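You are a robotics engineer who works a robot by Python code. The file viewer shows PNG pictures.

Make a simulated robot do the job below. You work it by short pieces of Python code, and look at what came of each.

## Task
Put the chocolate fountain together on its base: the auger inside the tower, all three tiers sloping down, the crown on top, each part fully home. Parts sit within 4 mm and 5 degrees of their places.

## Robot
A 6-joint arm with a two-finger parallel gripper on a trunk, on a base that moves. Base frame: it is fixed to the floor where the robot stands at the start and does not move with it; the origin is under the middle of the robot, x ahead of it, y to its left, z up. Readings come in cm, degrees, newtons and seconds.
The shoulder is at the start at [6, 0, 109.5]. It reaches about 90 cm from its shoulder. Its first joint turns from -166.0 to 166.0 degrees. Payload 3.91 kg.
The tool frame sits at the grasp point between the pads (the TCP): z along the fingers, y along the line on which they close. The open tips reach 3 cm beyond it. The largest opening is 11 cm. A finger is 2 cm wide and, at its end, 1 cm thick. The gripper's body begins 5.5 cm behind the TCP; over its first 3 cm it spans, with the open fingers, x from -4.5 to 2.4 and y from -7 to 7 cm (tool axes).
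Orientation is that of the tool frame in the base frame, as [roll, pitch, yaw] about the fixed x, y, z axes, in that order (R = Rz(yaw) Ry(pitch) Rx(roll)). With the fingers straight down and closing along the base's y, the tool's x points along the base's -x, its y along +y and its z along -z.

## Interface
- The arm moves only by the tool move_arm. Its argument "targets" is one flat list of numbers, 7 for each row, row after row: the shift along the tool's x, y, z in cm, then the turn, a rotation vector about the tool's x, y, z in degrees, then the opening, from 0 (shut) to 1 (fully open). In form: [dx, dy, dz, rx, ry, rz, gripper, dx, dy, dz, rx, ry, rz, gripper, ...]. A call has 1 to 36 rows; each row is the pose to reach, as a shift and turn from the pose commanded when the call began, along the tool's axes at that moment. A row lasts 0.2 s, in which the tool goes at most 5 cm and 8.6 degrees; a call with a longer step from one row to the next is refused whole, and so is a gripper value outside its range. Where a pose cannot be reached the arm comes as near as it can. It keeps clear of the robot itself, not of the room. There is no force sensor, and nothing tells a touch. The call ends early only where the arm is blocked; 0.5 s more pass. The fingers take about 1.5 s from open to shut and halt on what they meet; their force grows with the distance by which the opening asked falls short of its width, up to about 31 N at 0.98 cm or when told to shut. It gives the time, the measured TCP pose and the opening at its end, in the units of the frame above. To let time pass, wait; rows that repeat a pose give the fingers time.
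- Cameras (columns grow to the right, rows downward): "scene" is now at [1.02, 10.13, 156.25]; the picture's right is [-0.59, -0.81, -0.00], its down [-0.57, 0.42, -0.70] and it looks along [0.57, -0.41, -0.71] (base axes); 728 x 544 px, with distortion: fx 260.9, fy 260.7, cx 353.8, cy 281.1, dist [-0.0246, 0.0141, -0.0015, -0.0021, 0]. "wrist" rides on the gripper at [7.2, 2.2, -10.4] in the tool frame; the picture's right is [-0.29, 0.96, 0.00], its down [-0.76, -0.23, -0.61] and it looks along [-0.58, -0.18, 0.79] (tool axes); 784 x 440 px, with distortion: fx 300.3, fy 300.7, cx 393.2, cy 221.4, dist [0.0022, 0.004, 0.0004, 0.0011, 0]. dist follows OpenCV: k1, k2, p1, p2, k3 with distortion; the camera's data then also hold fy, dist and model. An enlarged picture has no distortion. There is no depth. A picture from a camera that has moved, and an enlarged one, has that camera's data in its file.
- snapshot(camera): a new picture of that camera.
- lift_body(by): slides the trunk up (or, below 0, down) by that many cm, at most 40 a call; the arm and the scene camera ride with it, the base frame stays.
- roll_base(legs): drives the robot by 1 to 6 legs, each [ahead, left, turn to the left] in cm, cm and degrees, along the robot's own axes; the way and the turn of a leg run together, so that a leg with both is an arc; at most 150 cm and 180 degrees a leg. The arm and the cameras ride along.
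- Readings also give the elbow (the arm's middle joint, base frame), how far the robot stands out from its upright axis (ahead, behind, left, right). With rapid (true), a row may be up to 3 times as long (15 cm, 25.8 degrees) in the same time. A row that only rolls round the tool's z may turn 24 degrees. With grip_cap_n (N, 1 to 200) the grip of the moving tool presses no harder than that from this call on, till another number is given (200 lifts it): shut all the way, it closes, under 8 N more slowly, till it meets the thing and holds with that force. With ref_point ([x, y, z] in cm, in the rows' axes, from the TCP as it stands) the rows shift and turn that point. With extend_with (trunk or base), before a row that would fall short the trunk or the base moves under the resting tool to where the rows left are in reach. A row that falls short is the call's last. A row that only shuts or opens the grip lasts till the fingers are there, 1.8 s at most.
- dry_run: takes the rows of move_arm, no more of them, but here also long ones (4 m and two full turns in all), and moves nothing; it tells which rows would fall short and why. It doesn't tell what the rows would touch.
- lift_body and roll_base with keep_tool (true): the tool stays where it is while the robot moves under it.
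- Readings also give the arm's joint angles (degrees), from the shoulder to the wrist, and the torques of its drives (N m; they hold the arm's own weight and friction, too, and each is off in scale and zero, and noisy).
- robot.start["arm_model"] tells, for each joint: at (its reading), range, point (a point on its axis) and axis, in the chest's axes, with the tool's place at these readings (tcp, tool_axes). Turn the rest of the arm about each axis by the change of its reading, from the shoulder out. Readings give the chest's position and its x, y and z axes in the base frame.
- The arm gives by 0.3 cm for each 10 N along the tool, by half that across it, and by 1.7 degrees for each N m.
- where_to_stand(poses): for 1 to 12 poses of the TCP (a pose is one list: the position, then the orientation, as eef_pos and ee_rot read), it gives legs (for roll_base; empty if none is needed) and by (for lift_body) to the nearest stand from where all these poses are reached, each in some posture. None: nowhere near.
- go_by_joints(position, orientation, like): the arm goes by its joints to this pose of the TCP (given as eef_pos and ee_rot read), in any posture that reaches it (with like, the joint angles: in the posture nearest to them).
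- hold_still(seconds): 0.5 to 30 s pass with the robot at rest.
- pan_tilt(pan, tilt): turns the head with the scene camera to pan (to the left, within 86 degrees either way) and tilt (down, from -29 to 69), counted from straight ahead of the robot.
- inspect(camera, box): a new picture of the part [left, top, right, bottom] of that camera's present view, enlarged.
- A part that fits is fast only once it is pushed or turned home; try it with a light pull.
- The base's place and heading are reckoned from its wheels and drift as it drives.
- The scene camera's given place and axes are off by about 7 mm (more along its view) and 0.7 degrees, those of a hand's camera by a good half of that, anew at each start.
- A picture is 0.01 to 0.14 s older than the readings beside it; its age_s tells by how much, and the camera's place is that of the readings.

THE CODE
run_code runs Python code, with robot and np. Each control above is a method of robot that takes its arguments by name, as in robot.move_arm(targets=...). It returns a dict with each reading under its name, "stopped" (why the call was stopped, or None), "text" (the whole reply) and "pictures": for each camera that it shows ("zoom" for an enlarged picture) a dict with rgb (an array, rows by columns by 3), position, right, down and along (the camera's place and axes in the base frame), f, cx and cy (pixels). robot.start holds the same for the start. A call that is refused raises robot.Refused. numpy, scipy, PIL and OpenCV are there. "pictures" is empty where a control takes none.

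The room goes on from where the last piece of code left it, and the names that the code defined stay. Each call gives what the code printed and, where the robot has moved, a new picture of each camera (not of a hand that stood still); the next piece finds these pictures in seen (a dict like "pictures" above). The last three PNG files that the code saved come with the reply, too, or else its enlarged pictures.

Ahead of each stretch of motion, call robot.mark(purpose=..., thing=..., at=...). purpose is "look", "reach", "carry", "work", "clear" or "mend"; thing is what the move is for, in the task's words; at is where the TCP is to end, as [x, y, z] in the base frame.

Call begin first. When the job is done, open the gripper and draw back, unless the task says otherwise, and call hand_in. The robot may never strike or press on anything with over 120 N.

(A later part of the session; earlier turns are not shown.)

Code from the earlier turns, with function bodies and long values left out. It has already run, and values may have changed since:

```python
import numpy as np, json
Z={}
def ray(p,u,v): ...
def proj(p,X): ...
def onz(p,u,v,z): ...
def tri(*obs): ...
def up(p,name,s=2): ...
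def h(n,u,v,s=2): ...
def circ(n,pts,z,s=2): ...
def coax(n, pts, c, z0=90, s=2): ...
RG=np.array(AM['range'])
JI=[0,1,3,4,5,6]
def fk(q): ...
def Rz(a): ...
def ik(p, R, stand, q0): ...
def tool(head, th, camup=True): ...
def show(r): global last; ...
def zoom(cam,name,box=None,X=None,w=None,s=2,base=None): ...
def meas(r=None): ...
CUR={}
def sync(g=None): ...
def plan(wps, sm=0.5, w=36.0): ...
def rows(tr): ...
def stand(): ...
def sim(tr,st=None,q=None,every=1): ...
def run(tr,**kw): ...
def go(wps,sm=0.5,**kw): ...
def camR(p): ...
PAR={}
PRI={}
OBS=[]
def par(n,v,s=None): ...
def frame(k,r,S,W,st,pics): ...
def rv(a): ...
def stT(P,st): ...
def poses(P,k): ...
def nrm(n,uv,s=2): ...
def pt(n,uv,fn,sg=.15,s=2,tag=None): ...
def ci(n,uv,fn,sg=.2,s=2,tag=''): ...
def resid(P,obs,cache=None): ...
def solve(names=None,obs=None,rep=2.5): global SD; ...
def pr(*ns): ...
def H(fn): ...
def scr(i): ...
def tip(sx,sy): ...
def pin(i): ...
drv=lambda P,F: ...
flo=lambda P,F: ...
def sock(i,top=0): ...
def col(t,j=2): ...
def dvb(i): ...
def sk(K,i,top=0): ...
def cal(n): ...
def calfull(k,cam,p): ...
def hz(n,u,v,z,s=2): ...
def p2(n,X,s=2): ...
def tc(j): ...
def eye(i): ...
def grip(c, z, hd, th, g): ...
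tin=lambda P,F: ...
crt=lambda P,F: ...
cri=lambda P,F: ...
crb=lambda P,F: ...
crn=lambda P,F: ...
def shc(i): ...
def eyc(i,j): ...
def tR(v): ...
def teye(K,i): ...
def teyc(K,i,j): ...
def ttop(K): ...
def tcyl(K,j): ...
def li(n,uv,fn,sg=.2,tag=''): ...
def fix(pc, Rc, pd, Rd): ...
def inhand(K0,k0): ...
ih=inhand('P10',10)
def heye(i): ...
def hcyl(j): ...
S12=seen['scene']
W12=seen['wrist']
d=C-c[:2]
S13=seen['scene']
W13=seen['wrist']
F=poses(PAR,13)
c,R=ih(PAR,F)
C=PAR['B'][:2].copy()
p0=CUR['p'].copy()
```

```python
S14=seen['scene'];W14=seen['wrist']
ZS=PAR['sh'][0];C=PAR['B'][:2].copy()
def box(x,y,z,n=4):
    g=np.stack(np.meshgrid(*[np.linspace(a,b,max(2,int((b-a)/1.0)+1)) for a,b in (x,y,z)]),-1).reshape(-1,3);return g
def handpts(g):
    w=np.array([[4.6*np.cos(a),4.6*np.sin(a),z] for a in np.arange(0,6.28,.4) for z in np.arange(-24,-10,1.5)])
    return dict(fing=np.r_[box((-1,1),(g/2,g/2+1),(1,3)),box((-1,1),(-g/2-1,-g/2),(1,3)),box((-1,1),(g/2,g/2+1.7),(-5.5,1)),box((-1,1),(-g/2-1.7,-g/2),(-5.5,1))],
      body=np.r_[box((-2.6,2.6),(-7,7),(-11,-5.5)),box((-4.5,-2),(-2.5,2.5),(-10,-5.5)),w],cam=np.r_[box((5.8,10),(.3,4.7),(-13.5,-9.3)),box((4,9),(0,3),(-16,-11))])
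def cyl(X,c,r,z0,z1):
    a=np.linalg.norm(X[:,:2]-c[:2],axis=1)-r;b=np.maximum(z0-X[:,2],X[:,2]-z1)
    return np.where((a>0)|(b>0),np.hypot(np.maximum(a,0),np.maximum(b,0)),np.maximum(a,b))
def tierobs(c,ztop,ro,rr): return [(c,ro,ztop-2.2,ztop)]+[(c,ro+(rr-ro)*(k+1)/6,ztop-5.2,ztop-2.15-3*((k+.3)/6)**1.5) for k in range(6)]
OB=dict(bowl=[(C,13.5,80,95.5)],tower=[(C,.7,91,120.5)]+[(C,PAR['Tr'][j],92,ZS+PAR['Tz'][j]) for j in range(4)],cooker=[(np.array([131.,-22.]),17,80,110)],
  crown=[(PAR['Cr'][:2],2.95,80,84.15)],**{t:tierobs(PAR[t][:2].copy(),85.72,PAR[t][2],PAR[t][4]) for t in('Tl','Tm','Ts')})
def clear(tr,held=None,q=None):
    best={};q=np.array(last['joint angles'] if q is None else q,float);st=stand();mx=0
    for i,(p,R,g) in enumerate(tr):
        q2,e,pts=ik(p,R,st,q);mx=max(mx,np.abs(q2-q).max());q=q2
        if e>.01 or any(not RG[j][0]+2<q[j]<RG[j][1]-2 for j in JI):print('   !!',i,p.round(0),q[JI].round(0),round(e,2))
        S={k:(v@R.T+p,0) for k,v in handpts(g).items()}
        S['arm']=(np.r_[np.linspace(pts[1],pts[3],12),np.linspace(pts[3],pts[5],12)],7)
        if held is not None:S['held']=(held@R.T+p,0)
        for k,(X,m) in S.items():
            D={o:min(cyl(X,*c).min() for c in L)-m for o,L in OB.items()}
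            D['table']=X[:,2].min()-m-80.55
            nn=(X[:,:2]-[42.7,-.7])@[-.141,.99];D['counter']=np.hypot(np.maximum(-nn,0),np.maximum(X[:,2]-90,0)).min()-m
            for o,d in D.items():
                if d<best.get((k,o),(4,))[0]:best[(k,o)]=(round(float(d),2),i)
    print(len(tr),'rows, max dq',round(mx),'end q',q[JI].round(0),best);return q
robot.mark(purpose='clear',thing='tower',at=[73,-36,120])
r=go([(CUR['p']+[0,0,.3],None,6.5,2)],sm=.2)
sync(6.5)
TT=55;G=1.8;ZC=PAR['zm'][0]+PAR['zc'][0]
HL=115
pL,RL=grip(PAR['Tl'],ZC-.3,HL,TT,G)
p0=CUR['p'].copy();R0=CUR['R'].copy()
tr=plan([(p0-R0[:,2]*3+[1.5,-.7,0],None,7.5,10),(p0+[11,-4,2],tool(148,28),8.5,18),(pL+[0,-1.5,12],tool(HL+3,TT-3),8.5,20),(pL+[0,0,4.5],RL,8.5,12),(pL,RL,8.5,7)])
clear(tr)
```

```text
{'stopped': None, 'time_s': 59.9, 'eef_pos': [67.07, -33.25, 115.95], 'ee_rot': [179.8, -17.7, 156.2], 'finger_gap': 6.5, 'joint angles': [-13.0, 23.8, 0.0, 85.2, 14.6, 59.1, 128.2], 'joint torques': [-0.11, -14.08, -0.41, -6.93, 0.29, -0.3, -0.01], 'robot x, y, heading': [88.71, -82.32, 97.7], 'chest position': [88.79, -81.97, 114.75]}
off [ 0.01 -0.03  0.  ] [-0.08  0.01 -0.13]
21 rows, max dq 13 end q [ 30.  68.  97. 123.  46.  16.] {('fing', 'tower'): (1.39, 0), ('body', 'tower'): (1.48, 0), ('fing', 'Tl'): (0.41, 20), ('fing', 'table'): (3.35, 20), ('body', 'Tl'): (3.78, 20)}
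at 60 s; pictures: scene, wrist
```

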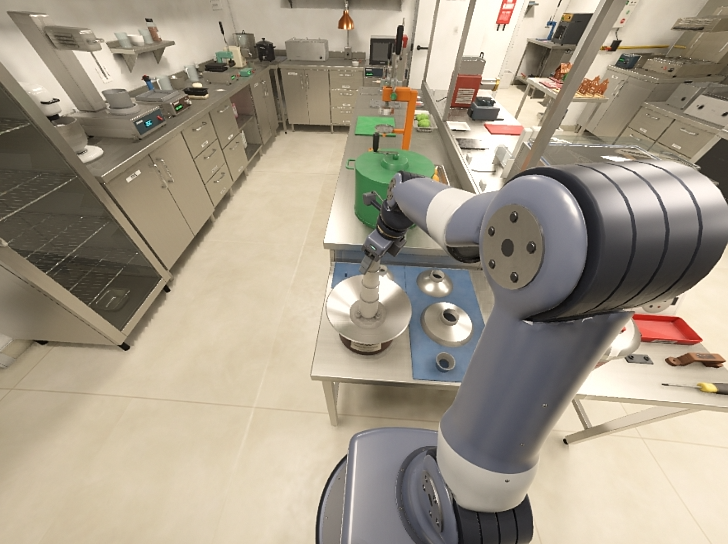

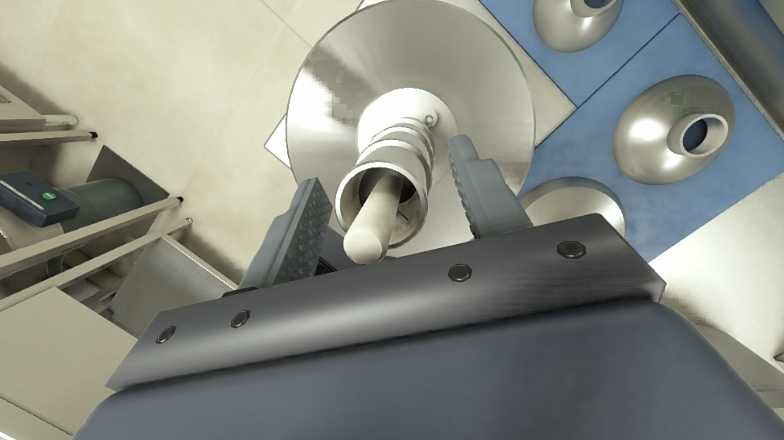

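```python
S15=seen['scene'];W15=seen['wrist']
zoom('wrist','wt15',[290,100,490,265]);zoom('scene','t15',[330,255,410,335]);frame(15,last,S15,W15,2,['wt15','t15'])
robot.mark(purpose='reach',thing='large tier',at=[float(x) for x in pL.round(1)])
r=run(tr)
zoom('wrist','wl16',[270,110,520,270])
```

```text
{'stopped': None, 'time_s': 64.5, 'eef_pos': [95.59, -25.23, 86.38], 'ee_rot': [179.6, -55.0, 115.5], 'finger_gap': 8.47, 'joint angles': [30.1, 67.5, 0.0, 97.4, 122.6, 45.8, 15.2], 'joint torques': [-0.36, -19.97, -0.11, -1.56, 0.22, 0.73, -0.01], 'robot x, y, heading': [88.71, -82.32, 97.7], 'chest position': [88.75, -81.85, 114.79]}
off [ 0.25  0.05 -0.06] [ 0.1  -0.21  0.17]
at 65 s; pictures: scene, wrist, wt15.png, t15.png, wl16.png
```

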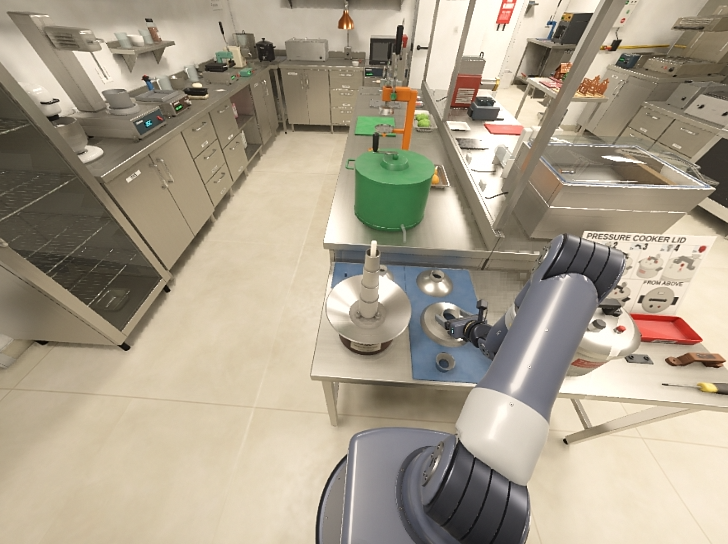

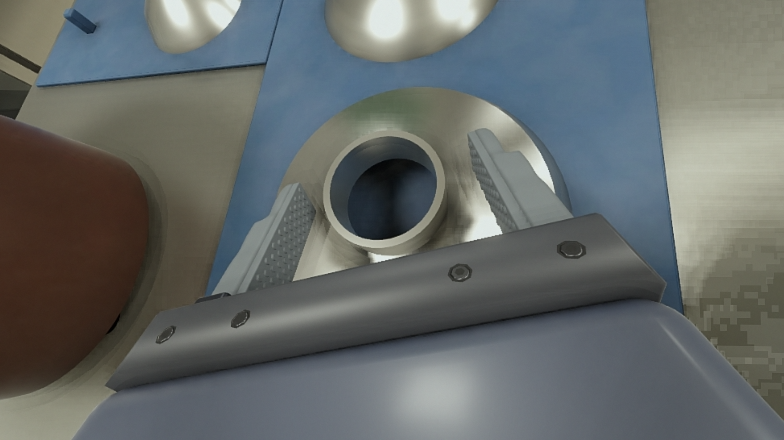

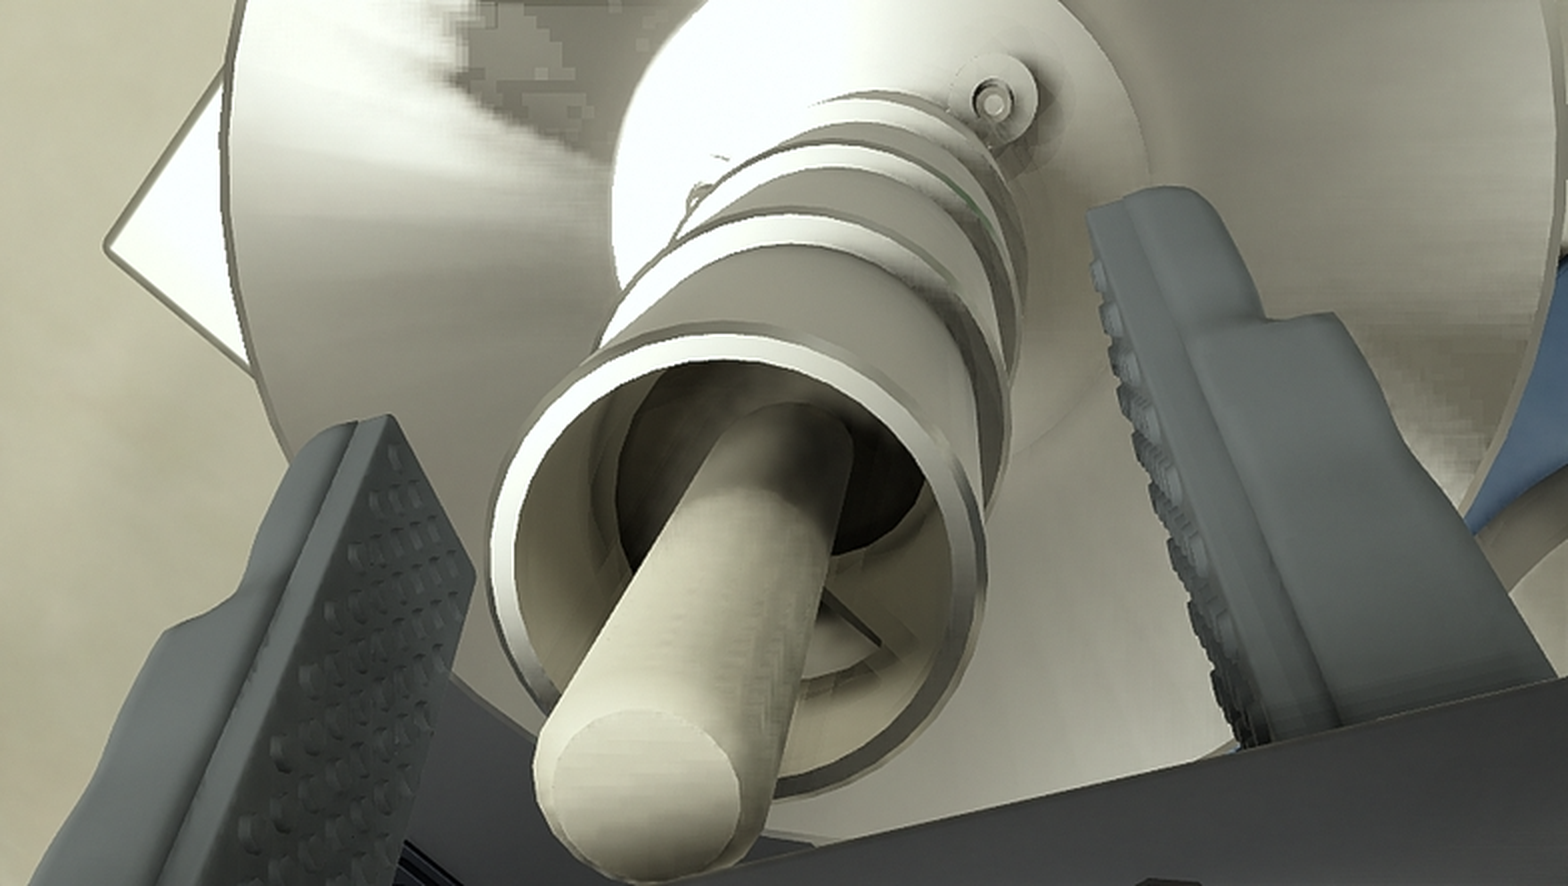

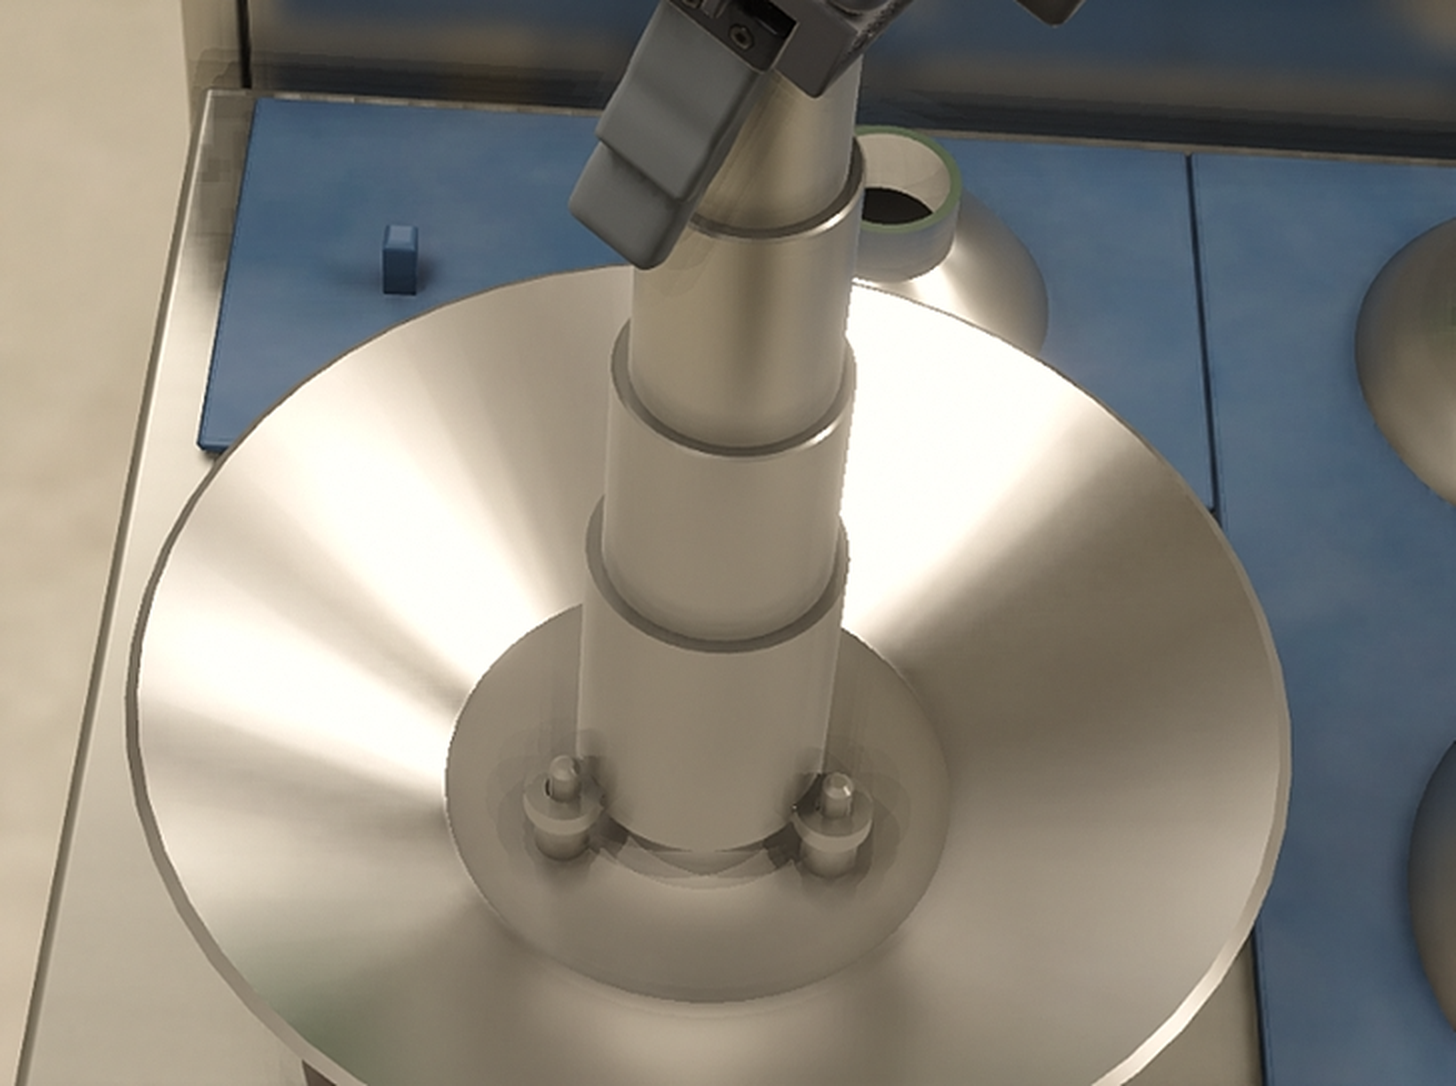

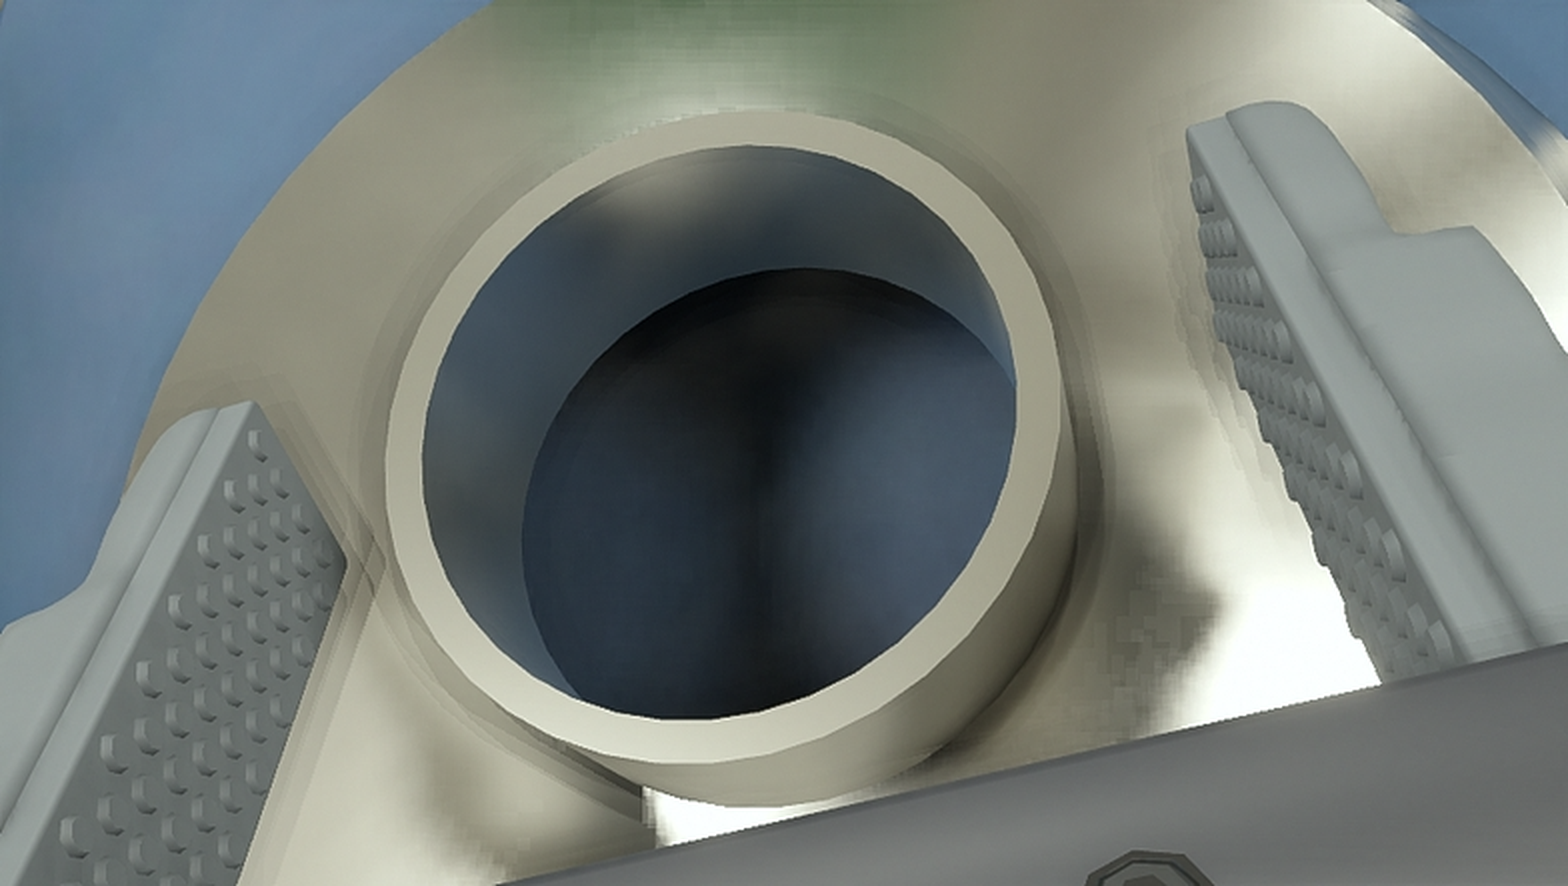

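```python
S16=seen['scene'];W16=seen['wrist'];zoom('scene','t16',[335,232,410,335]);frame(16,last,S16,W16,2,['wl16','t16'])
par('TF',[*C,92.6,0,0,98.2]);PRI['TF']=(PAR['TF'].copy(),np.array([1,1,1,.5,.5,3]))
ci('wt15',[(514,558),(725,360),(951,570),(800,776)],ttop('TF'),.4);pt('wt15',(993,104),pin(0),.2);ci('wt15',[(611,225),(640,75)],flo,.3)
li('t15',[(634,280),(631,340),(857,240),(846,330)],tcyl('TF',2));li('t15',[(608,420),(604,510),(851,420),(841,510)],tcyl('TF',1));li('t15',[(582,620),(578,740),(841,630),(828,740)],tcyl('TF',0))
pt('t15',(566,765),pin(1),.3);pt('t15',(838,782),pin(2),.3)
ci('wl16',[(422,455),(750,144),(1016,405),(690,720)],col('Tl',3),.4);ci('wl16',[(385,465),(1061,405),(680,763),(760,109)],col('Tl',2),.5)
par('cl',[2.4]);ci('wl16',[(521,540),(805,267),(620,340),(980,343)],lambda P,F:(np.array([P['Tl'][0],P['Tl'][1],P['zm'][0]+P['zc'][0]-P['cl'][0]]),P['Tl'][3]),.4)
ci('tl',[(586,497),(720,446),(808,458)],lambda P,F:(np.array([P['Tl'][0],P['Tl'][1],P['zm'][0]+P['zc'][0]-P['cl'][0]]),P['Tl'][3]),.3)
solve();pr('Cw','B','TF','Tl','cl','zc','zm','Tr','Tz');print('tower top',ttop('TF')(PAR,0)[0])
Tp,TR=poses(PAR,16)['tool'];c=col('Tl')(PAR,0)[0];print(Tp,TR.T@(c-Tp),'lowest tip',(Tp+TR@[-1,3,3])[2]-c[2])
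```

```text
it 2 rms 0.44
  big we10  [-0.3 -3.2]
  big wt15  [-0.6  2.7]
Cw [-0.25  0.36 -0.06 -0.02 -0.1   0.42] +- [0.03 0.01 0.07 0.03 0.03 0.04]
B [ 66.83 -33.05  98.2    3.6   91.15  93.36  94.13   6.  ] +- [0.03 0.03 0.08 0.   0.07 0.08 0.07 0.01]
TF [ 66.82 -33.04  92.58  -0.06  -0.11  98.2 ] +- [0.07 0.2  0.11 0.45 0.15 3.  ]
Tl [ 94.76 -23.93   2.96   2.59   9.49] +- [0.03 0.04 0.01 0.01 0.03]
cl [2.3] +- [0.04]
zc [5.2] +- [0.03]
zm [80.48] +- [0.08]
Tr [2.89 2.53 2.17 1.83] +- [0.01 0.02 0.02 0.02]
Tz [ 7.49 13.5  19.49 24.47  0.6 ] +- [0.08 0.08 0.07 0.05 0.04]
tower top [ 66.78 -33.02 117.06]
[ 95.49 -25.27  86.41] [ 0.27 -0.1   1.67] lowest tip -1.7979002942255846
at 65 s; pictures: t16.png
```

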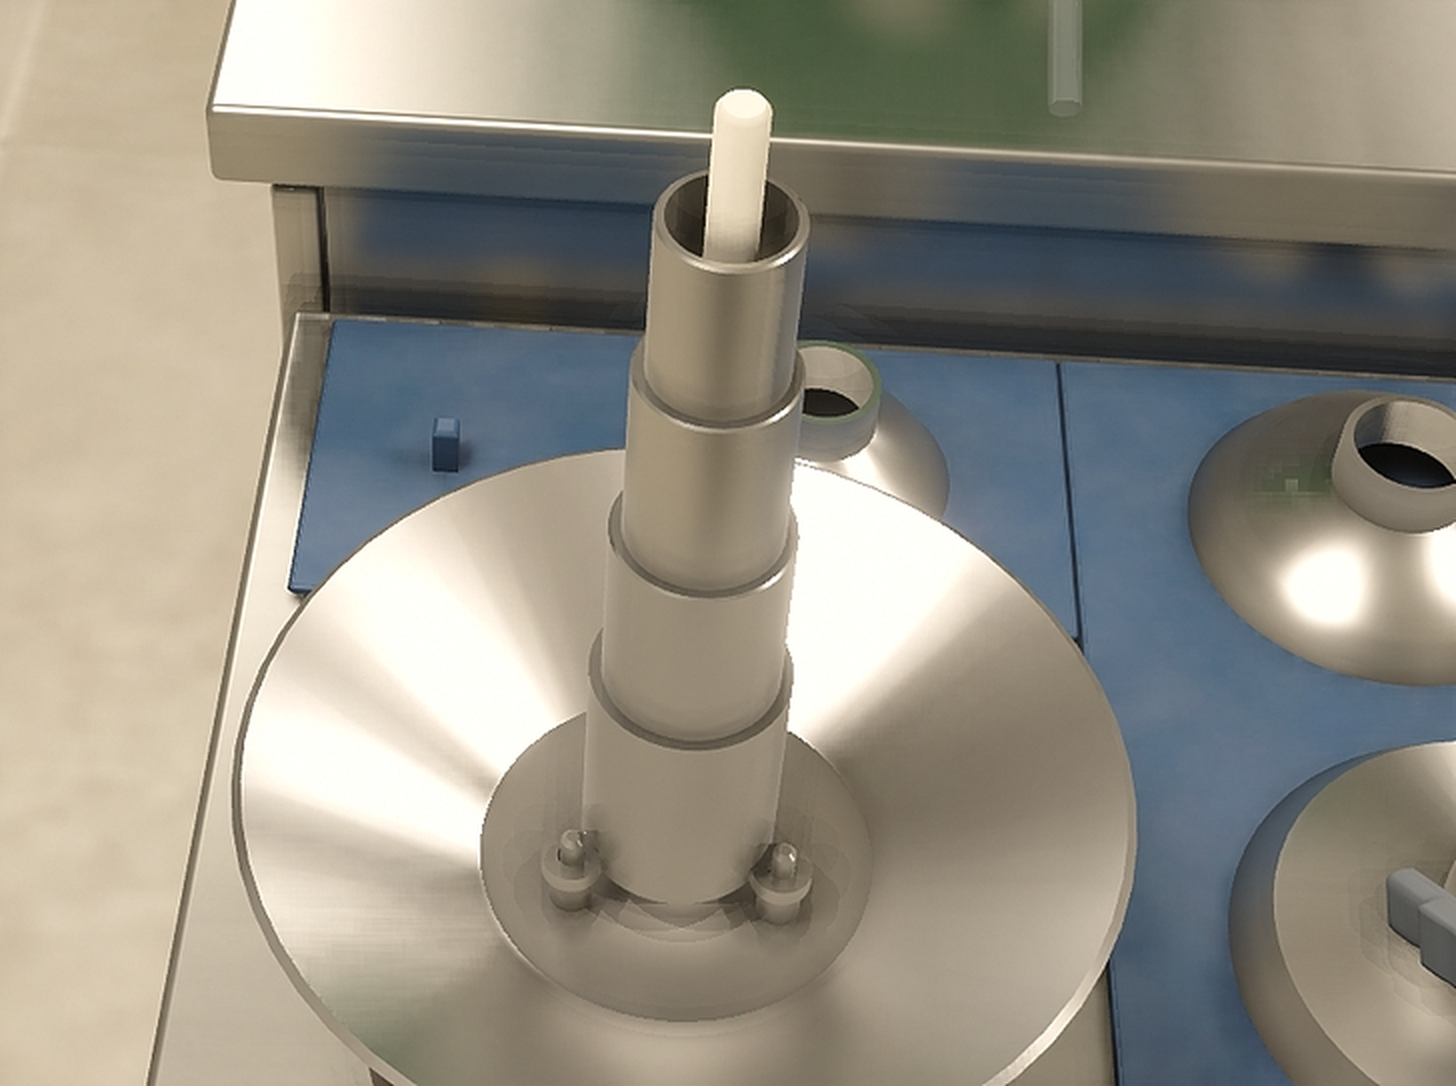

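```python
ci('t16',[(663,217),(799,222),(730,263)],ttop('TF'),.25);pt('t16',(573,837),pin(1),.3);pt('t16',(786,852),pin(2),.3)
solve();pr('TF');CT=ttop('TF')(PAR,0)[0];print(CT)
r=run([(CUR['p'],CUR['R'],0.)])
def heldpts(t,cin,R):
    ro,rr=PAR[t][2],PAR[t][4];P=[]
    for rad,dz in [(ro,0),(ro,-2.3),((ro+rr)/2,-3.3),(rr,-5.2)]:
        for a in np.arange(0,6.28,.15):P.append(cin+R.T@np.array([rad*np.cos(a),rad*np.sin(a),dz]))
    return np.array(P)
def carry(t,k,HP,H0,ztop,via):
    global cin
    Tp,TR=poses(PAR,k)['tool'];c0=col(t)(PAR,0)[0];cin=TR.T@(c0-Tp);cin[1]=0
    def at(c,z,hd):
        R=tool(hd,TT);return np.r_[c[:2],z]-R@cin,R
    A=CT[:2];u=(c0[:2]-A);D=np.linalg.norm(u);u/=D;rr=PAR[t][4]
    W=[(CUR['p']+[0,0,3],None,0,7)]+[(*at(A+u*d,z,H0+(HP-H0)*f),0,v) for d,z,f,v in via]+[(*at(A,127.6,HP),0,10),(*at(A,ztop,HP),0,7)]
    return plan(W,sm=.6),at
OBm=OB.pop('Tl')
tr,at=carry('Tl',16,150,HL,120.5,[(27.5,104,.2,18),(15.5,125.5,.65,18),(6,128.2,.9,16)])
clear(tr,held=heldpts('Tl',cin,CUR['R']))
print([ (p+R@cin-np.r_[CT[:2],0]).round(1).tolist() for p,R,g in tr[-12:]])
```

```text
it 2 rms 0.44
  big we10  [-0.3 -3.2]
  big wt15  [-0.6  2.7]
TF [ 66.82 -33.04  92.6   -0.06  -0.12  98.2 ] +- [0.07 0.2  0.1  0.45 0.15 3.  ]
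[ 66.77 -33.01 117.08]
{'stopped': None, 'time_s': 66.6, 'eef_pos': [95.29, -25.26, 86.38], 'ee_rot': [179.7, -54.8, 115.4], 'finger_gap': 5.74, 'joint angles': [29.8, 67.5, 0.0, 97.4, 122.9, 45.6, 15.2], 'joint torques': [0.19, -20.2, -0.29, -2.06, 0.14, 1.22, 0.08], 'robot x, y, heading': [88.71, -82.32, 97.7], 'chest position': [88.74, -81.84, 114.79]}
off [-0.05  0.02 -0.06] [-0.11 -0.24  0.15]
28 rows, max dq 8 end q [ -1.  13. 103.  66.  44.  86.] {('fing', 'table'): (3.6, 0), ('held', 'Tm'): (2.62, 0), ('held', 'table'): (0.21, 0), ('held', 'tower'): (1.4, 16), ('fing', 'tower'): (-0.41, 27)}
[[9.4, 3.0, 127.1], [6.7, 2.2, 127.7], [4.4, 1.4, 128.0], [2.4, 0.8, 127.8], [1.0, 0.3, 127.3], [0.2, 0.1, 126.6], [0.0, 0.0, 125.3], [0.0, 0.0, 123.9], [0.0, 0.0, 122.5], [0.0, 0.0, 121.5], [0.0, 0.0, 120.8], [0.0, 0.0, 120.5]]
at 67 s; pictures: scene, wrist
```

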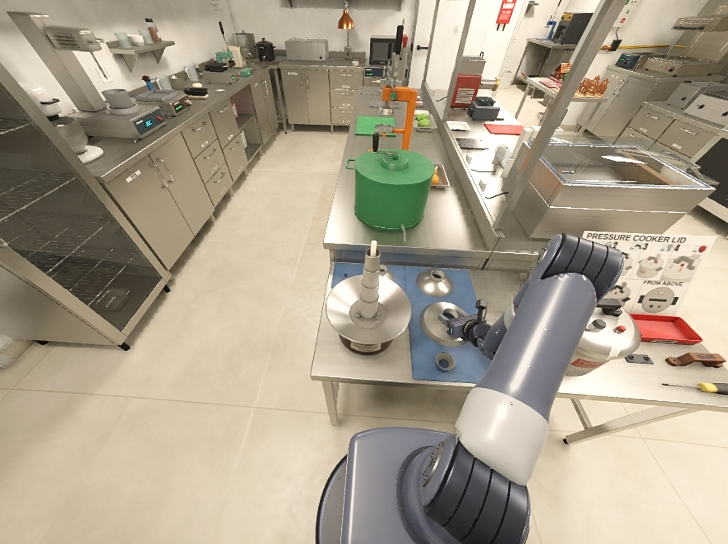

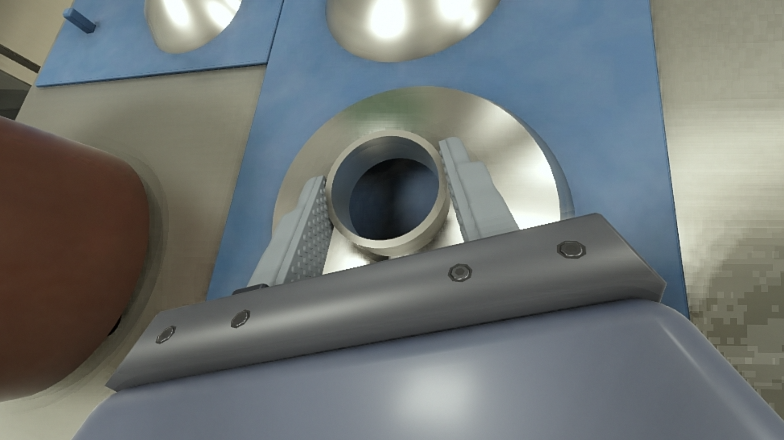

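```python
robot.mark(purpose='carry',thing='large tier',at=[float(x) for x in at(CT,102.4,150)[0].round(1)])
r=run(tr)
zoom('wrist','wl17',[270,110,520,270]);zoom('scene','t17',[325,205,435,315])
```

```text
{'stopped': None, 'time_s': 73.0, 'eef_pos': [68.03, -33.81, 121.34], 'ee_rot': [180.0, -54.8, 149.9], 'finger_gap': 5.74, 'joint angles': [-1.4, 13.3, 0.0, 103.3, 65.8, 43.9, 86.7], 'joint torques': [0.38, -12.14, -0.48, -7.4, 0.94, 0.08, -0.02], 'robot x, y, heading': [88.71, -82.32, 97.7], 'chest position': [88.75, -81.82, 114.72]}
off [-0.06 -0.03  0.11] [-0.1  -0.17 -0.1 ]
at 73 s; pictures: scene, wrist, wl17.png, t17.png
```

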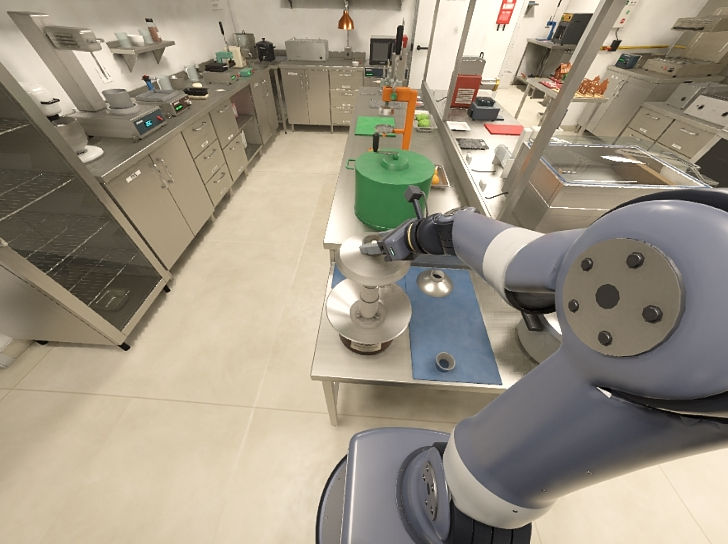

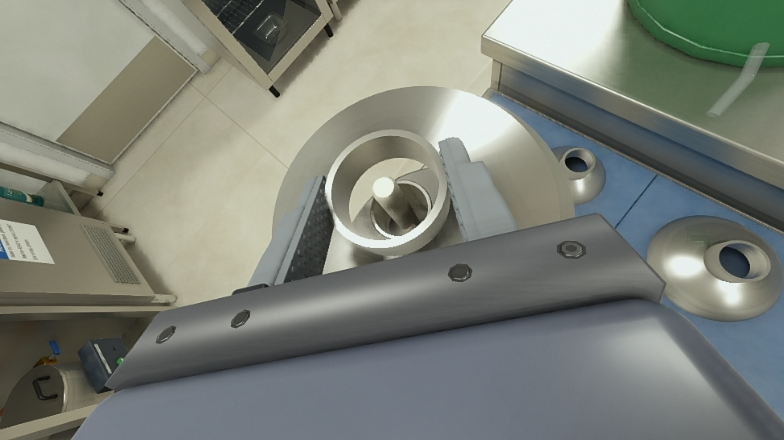

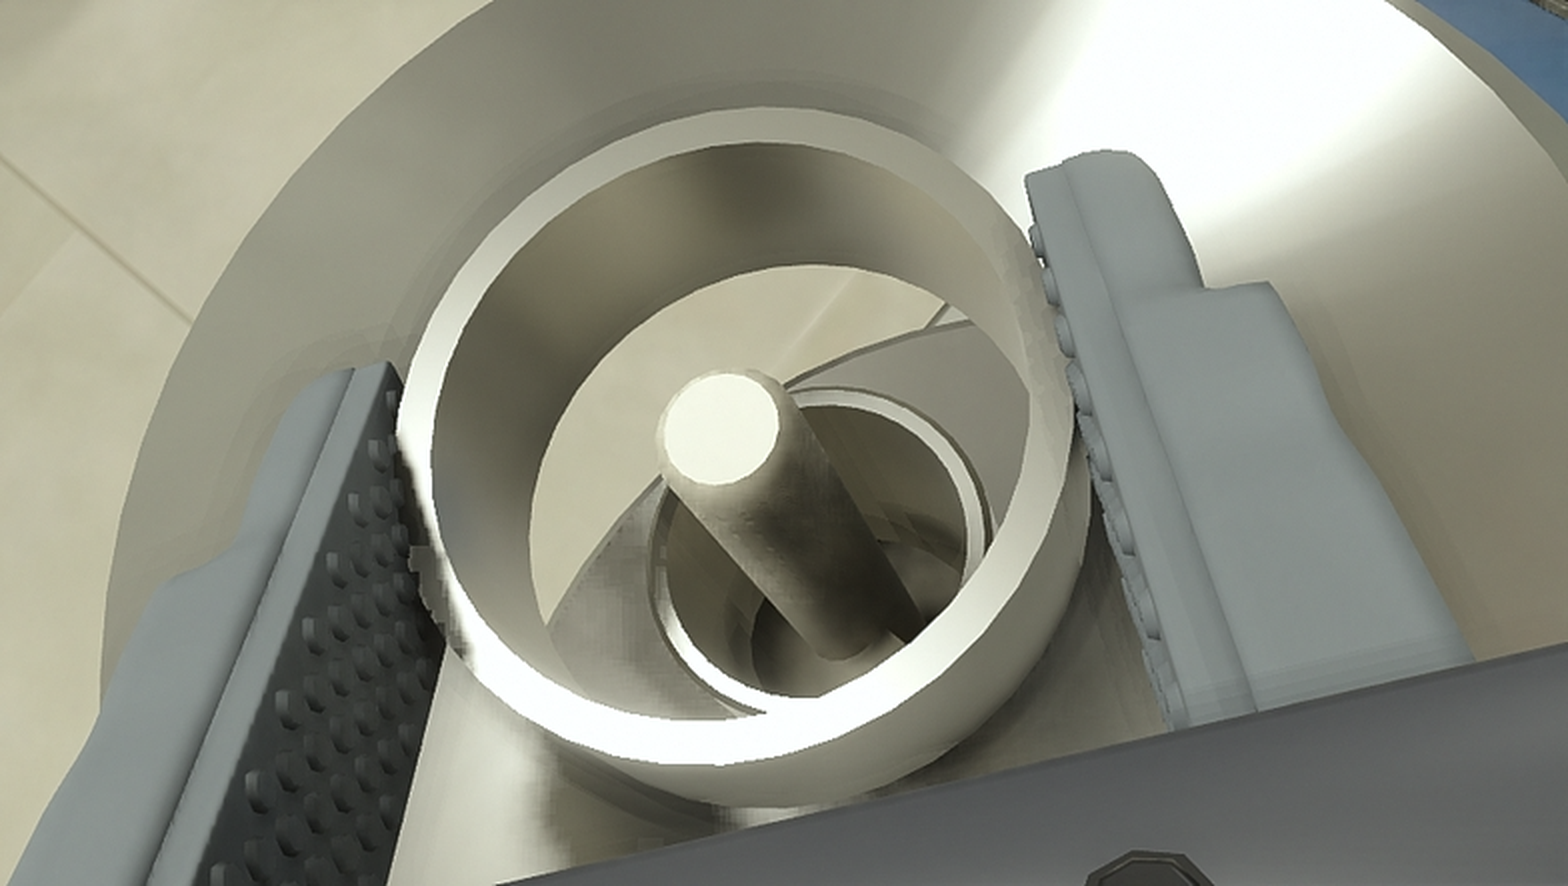

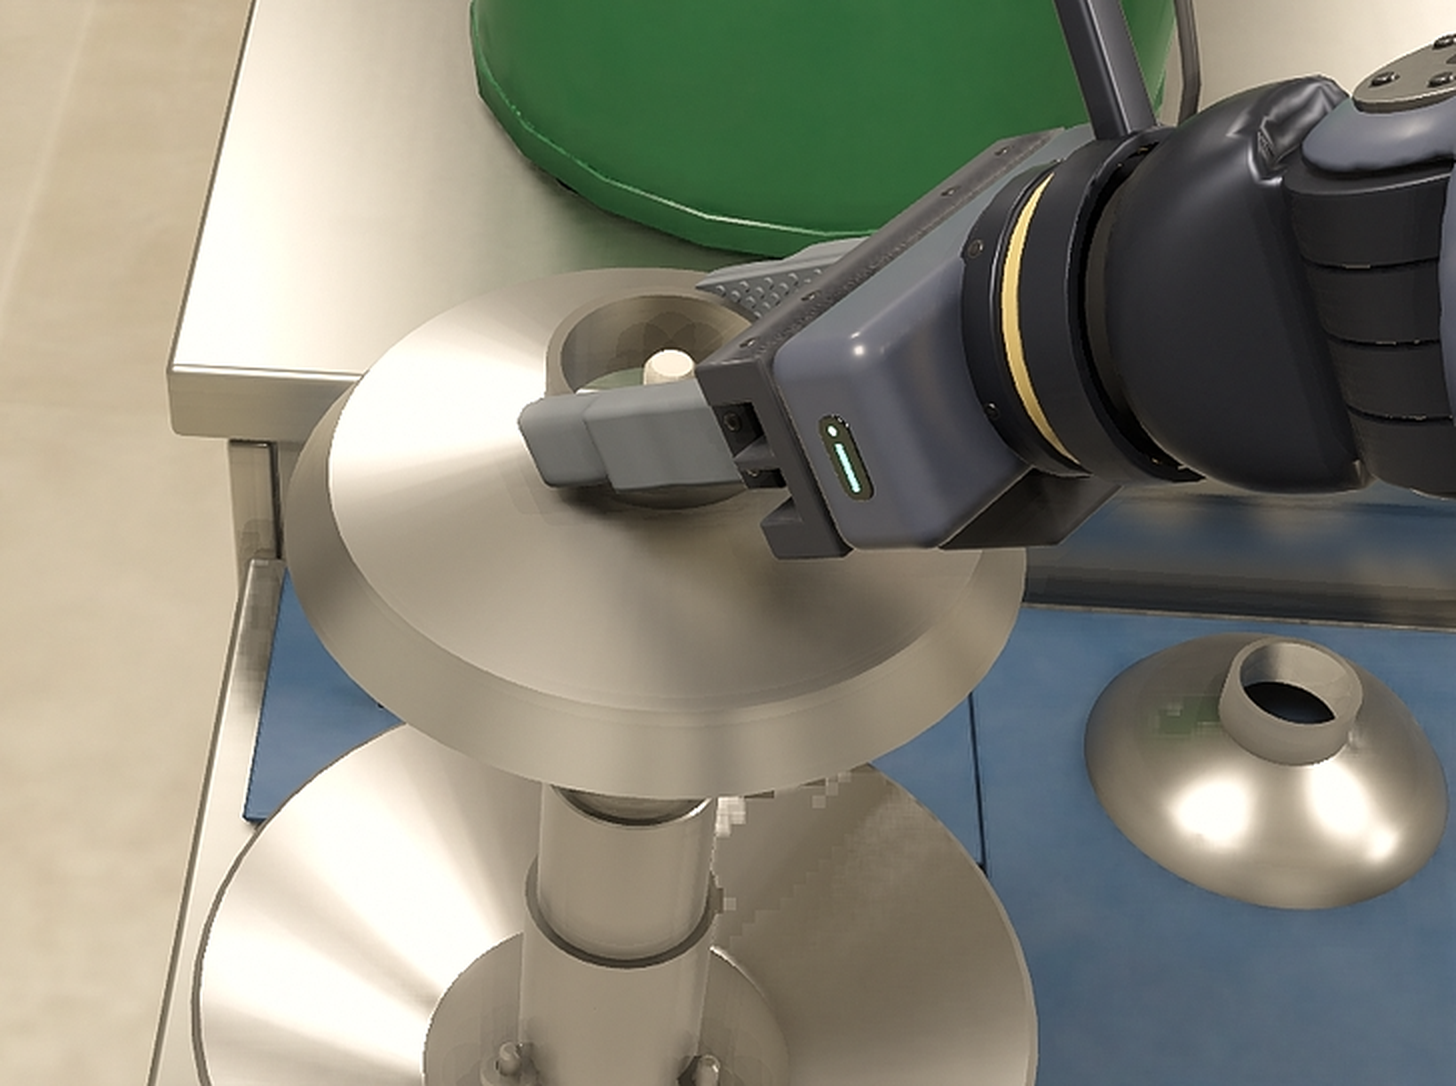

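```python
S17=seen['scene'];W17=seen['wrist'];frame(17,last,S17,W17,2,['wl17','t17'])
def hR(v): return rv([v[3],v[4],0])
def hc(K,t,j,dz=None):
    def f(P,F):
        n=hR(P[K])[:,2];d=0 if dz is None else dz(P);return P[K][:3]-n*d,P[t][j],n
    return f
dcl=lambda P:P['cl'][0];dzc=lambda P:P['zc'][0]
def axis_at(z):
    v=PAR['TF'];n=tR(v)[:,2];return v[:3]+n*(z-v[2])/n[2]
def local(k,K):
    solve(['T%s'%k,'S%s'%k,K],[o for o in OBS if Z[o['n']]['fr']==k])
def rep(k,K):
    v=PAR[K];n=hR(v)[:,2];b=v[:3]-n*PAR['cl'][0];Tp,TR=poses(PAR,k)['tool']
    print(K,v,'+-',SD[K],'\n bottom off',b-axis_at(b[2]),'z',b[2].round(2),'in hand',TR.T@(v[:3]-Tp),TR.T@n)
K='L17';par(K,[*CT[:2],120.5,0,0])
ci('wl17',[(431,455),(760,142),(1030,405),(695,720)],hc(K,'Tl',3),.4);ci('wl17',[(397,450),(770,107),(700,765)],hc(K,'Tl',2),.5);ci('wl17',[(529,540),(815,264),(620,343)],hc(K,'Tl',3,dcl),.4)
ci('t17',[(286,520),(1026,565),(675,798),(400,721),(900,744)],hc(K,'Tl',4,dzc),.25)
ci('wl17',[(665,575),(830,406),(966,530),(805,698)],ttop('TF'),.4)
pt('wl17',(721,429),'At',.4);pt('t17',(671,362),'At',.3)
li('t17',[(541,800),(538,880),(715,820),(709,900)],tcyl('TF',2),.25);ci('t17',[(1085,748),(1305,909),(1447,800)],col('Tm',4),.3)
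solve();rep(17,K);pr('TF','At')
```

```text
it 4 rms 0.57
  big we10  [-0.3 -3.2]
  big wt15  [-0.5  2.8]
  big t17  [5.3 4.9 4.2 6.1]
L17 [ 66.73 -33.03 120.57  -0.23  -0.17] +- [0.04 0.03 0.07 0.41 0.38] 
 bottom off [-0.02 -0.02  0.  ] z 118.29 in hand [0.28 0.01 1.63] [ 0.82  0.   -0.57]
TF [ 66.84 -33.21  92.59  -0.41  -0.19  98.2 ] +- [0.06 0.19 0.08 0.44 0.13 3.  ]
At [ 66.81 -33.08 120.54] +- [0.03 0.03 0.07]
at 73 s; pictures: none, as the robot has not moved
```

```python
for o in OBS:
    if o['n']=='t17' and o['t']=='l': o['fn']=tcyl('TF',1)
solve();rep(17,K);pr('TF')
v=PAR[K];zt=PAR['TF'][2]+PAR['Tz'][1]+PAR['cl'][0]+.7
print(zt,axis_at(zt))
a=fix(v[:3],np.eye(3),axis_at(118),np.eye(3));b=fix(v[:3],np.eye(3),axis_at(zt),np.eye(3))
if np.linalg.norm(v[:2]-axis_at(120)[:2])<.3:
    r=go([(*a,0,5),(*b,0,6)],sm=.4)
    zoom('wrist','wl18',[270,110,520,270]);zoom('scene','t18',[325,230,435,340])
```

```text
it 2 rms 0.44
  big we10  [-0.3 -3.1]
  big wt15  [-0.5  2.8]
L17 [ 66.73 -33.03 120.57  -0.21  -0.16] +- [0.04 0.03 0.07 0.41 0.38] 
 bottom off [-0.03 -0.01  0.  ] z 118.28 in hand [0.28 0.01 1.63] [ 0.82  0.   -0.57]
TF [ 66.83 -33.09  92.59  -0.14  -0.16  98.2 ] +- [0.06 0.19 0.08 0.44 0.13 3.  ]
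109.09309655499611 [ 66.78 -33.05 109.09]
{'stopped': None, 'time_s': 75.9, 'eef_pos': [68.22, -33.83, 109.74], 'ee_rot': [180.0, -54.8, 149.9], 'finger_gap': 5.74, 'joint angles': [-1.2, 27.0, 0.0, 111.0, 89.5, 39.4, 55.1], 'joint torques': [0.32, -13.82, -0.31, -5.57, 0.76, 0.76, -0.01], 'robot x, y, heading': [88.71, -82.32, 97.7], 'chest position': [88.75, -81.8, 114.72]}
off [ 0.07 -0.04 -0.02] [-0.1  -0.17 -0.1 ]
at 76 s; pictures: scene, wrist, wl18.png, t18.png
```

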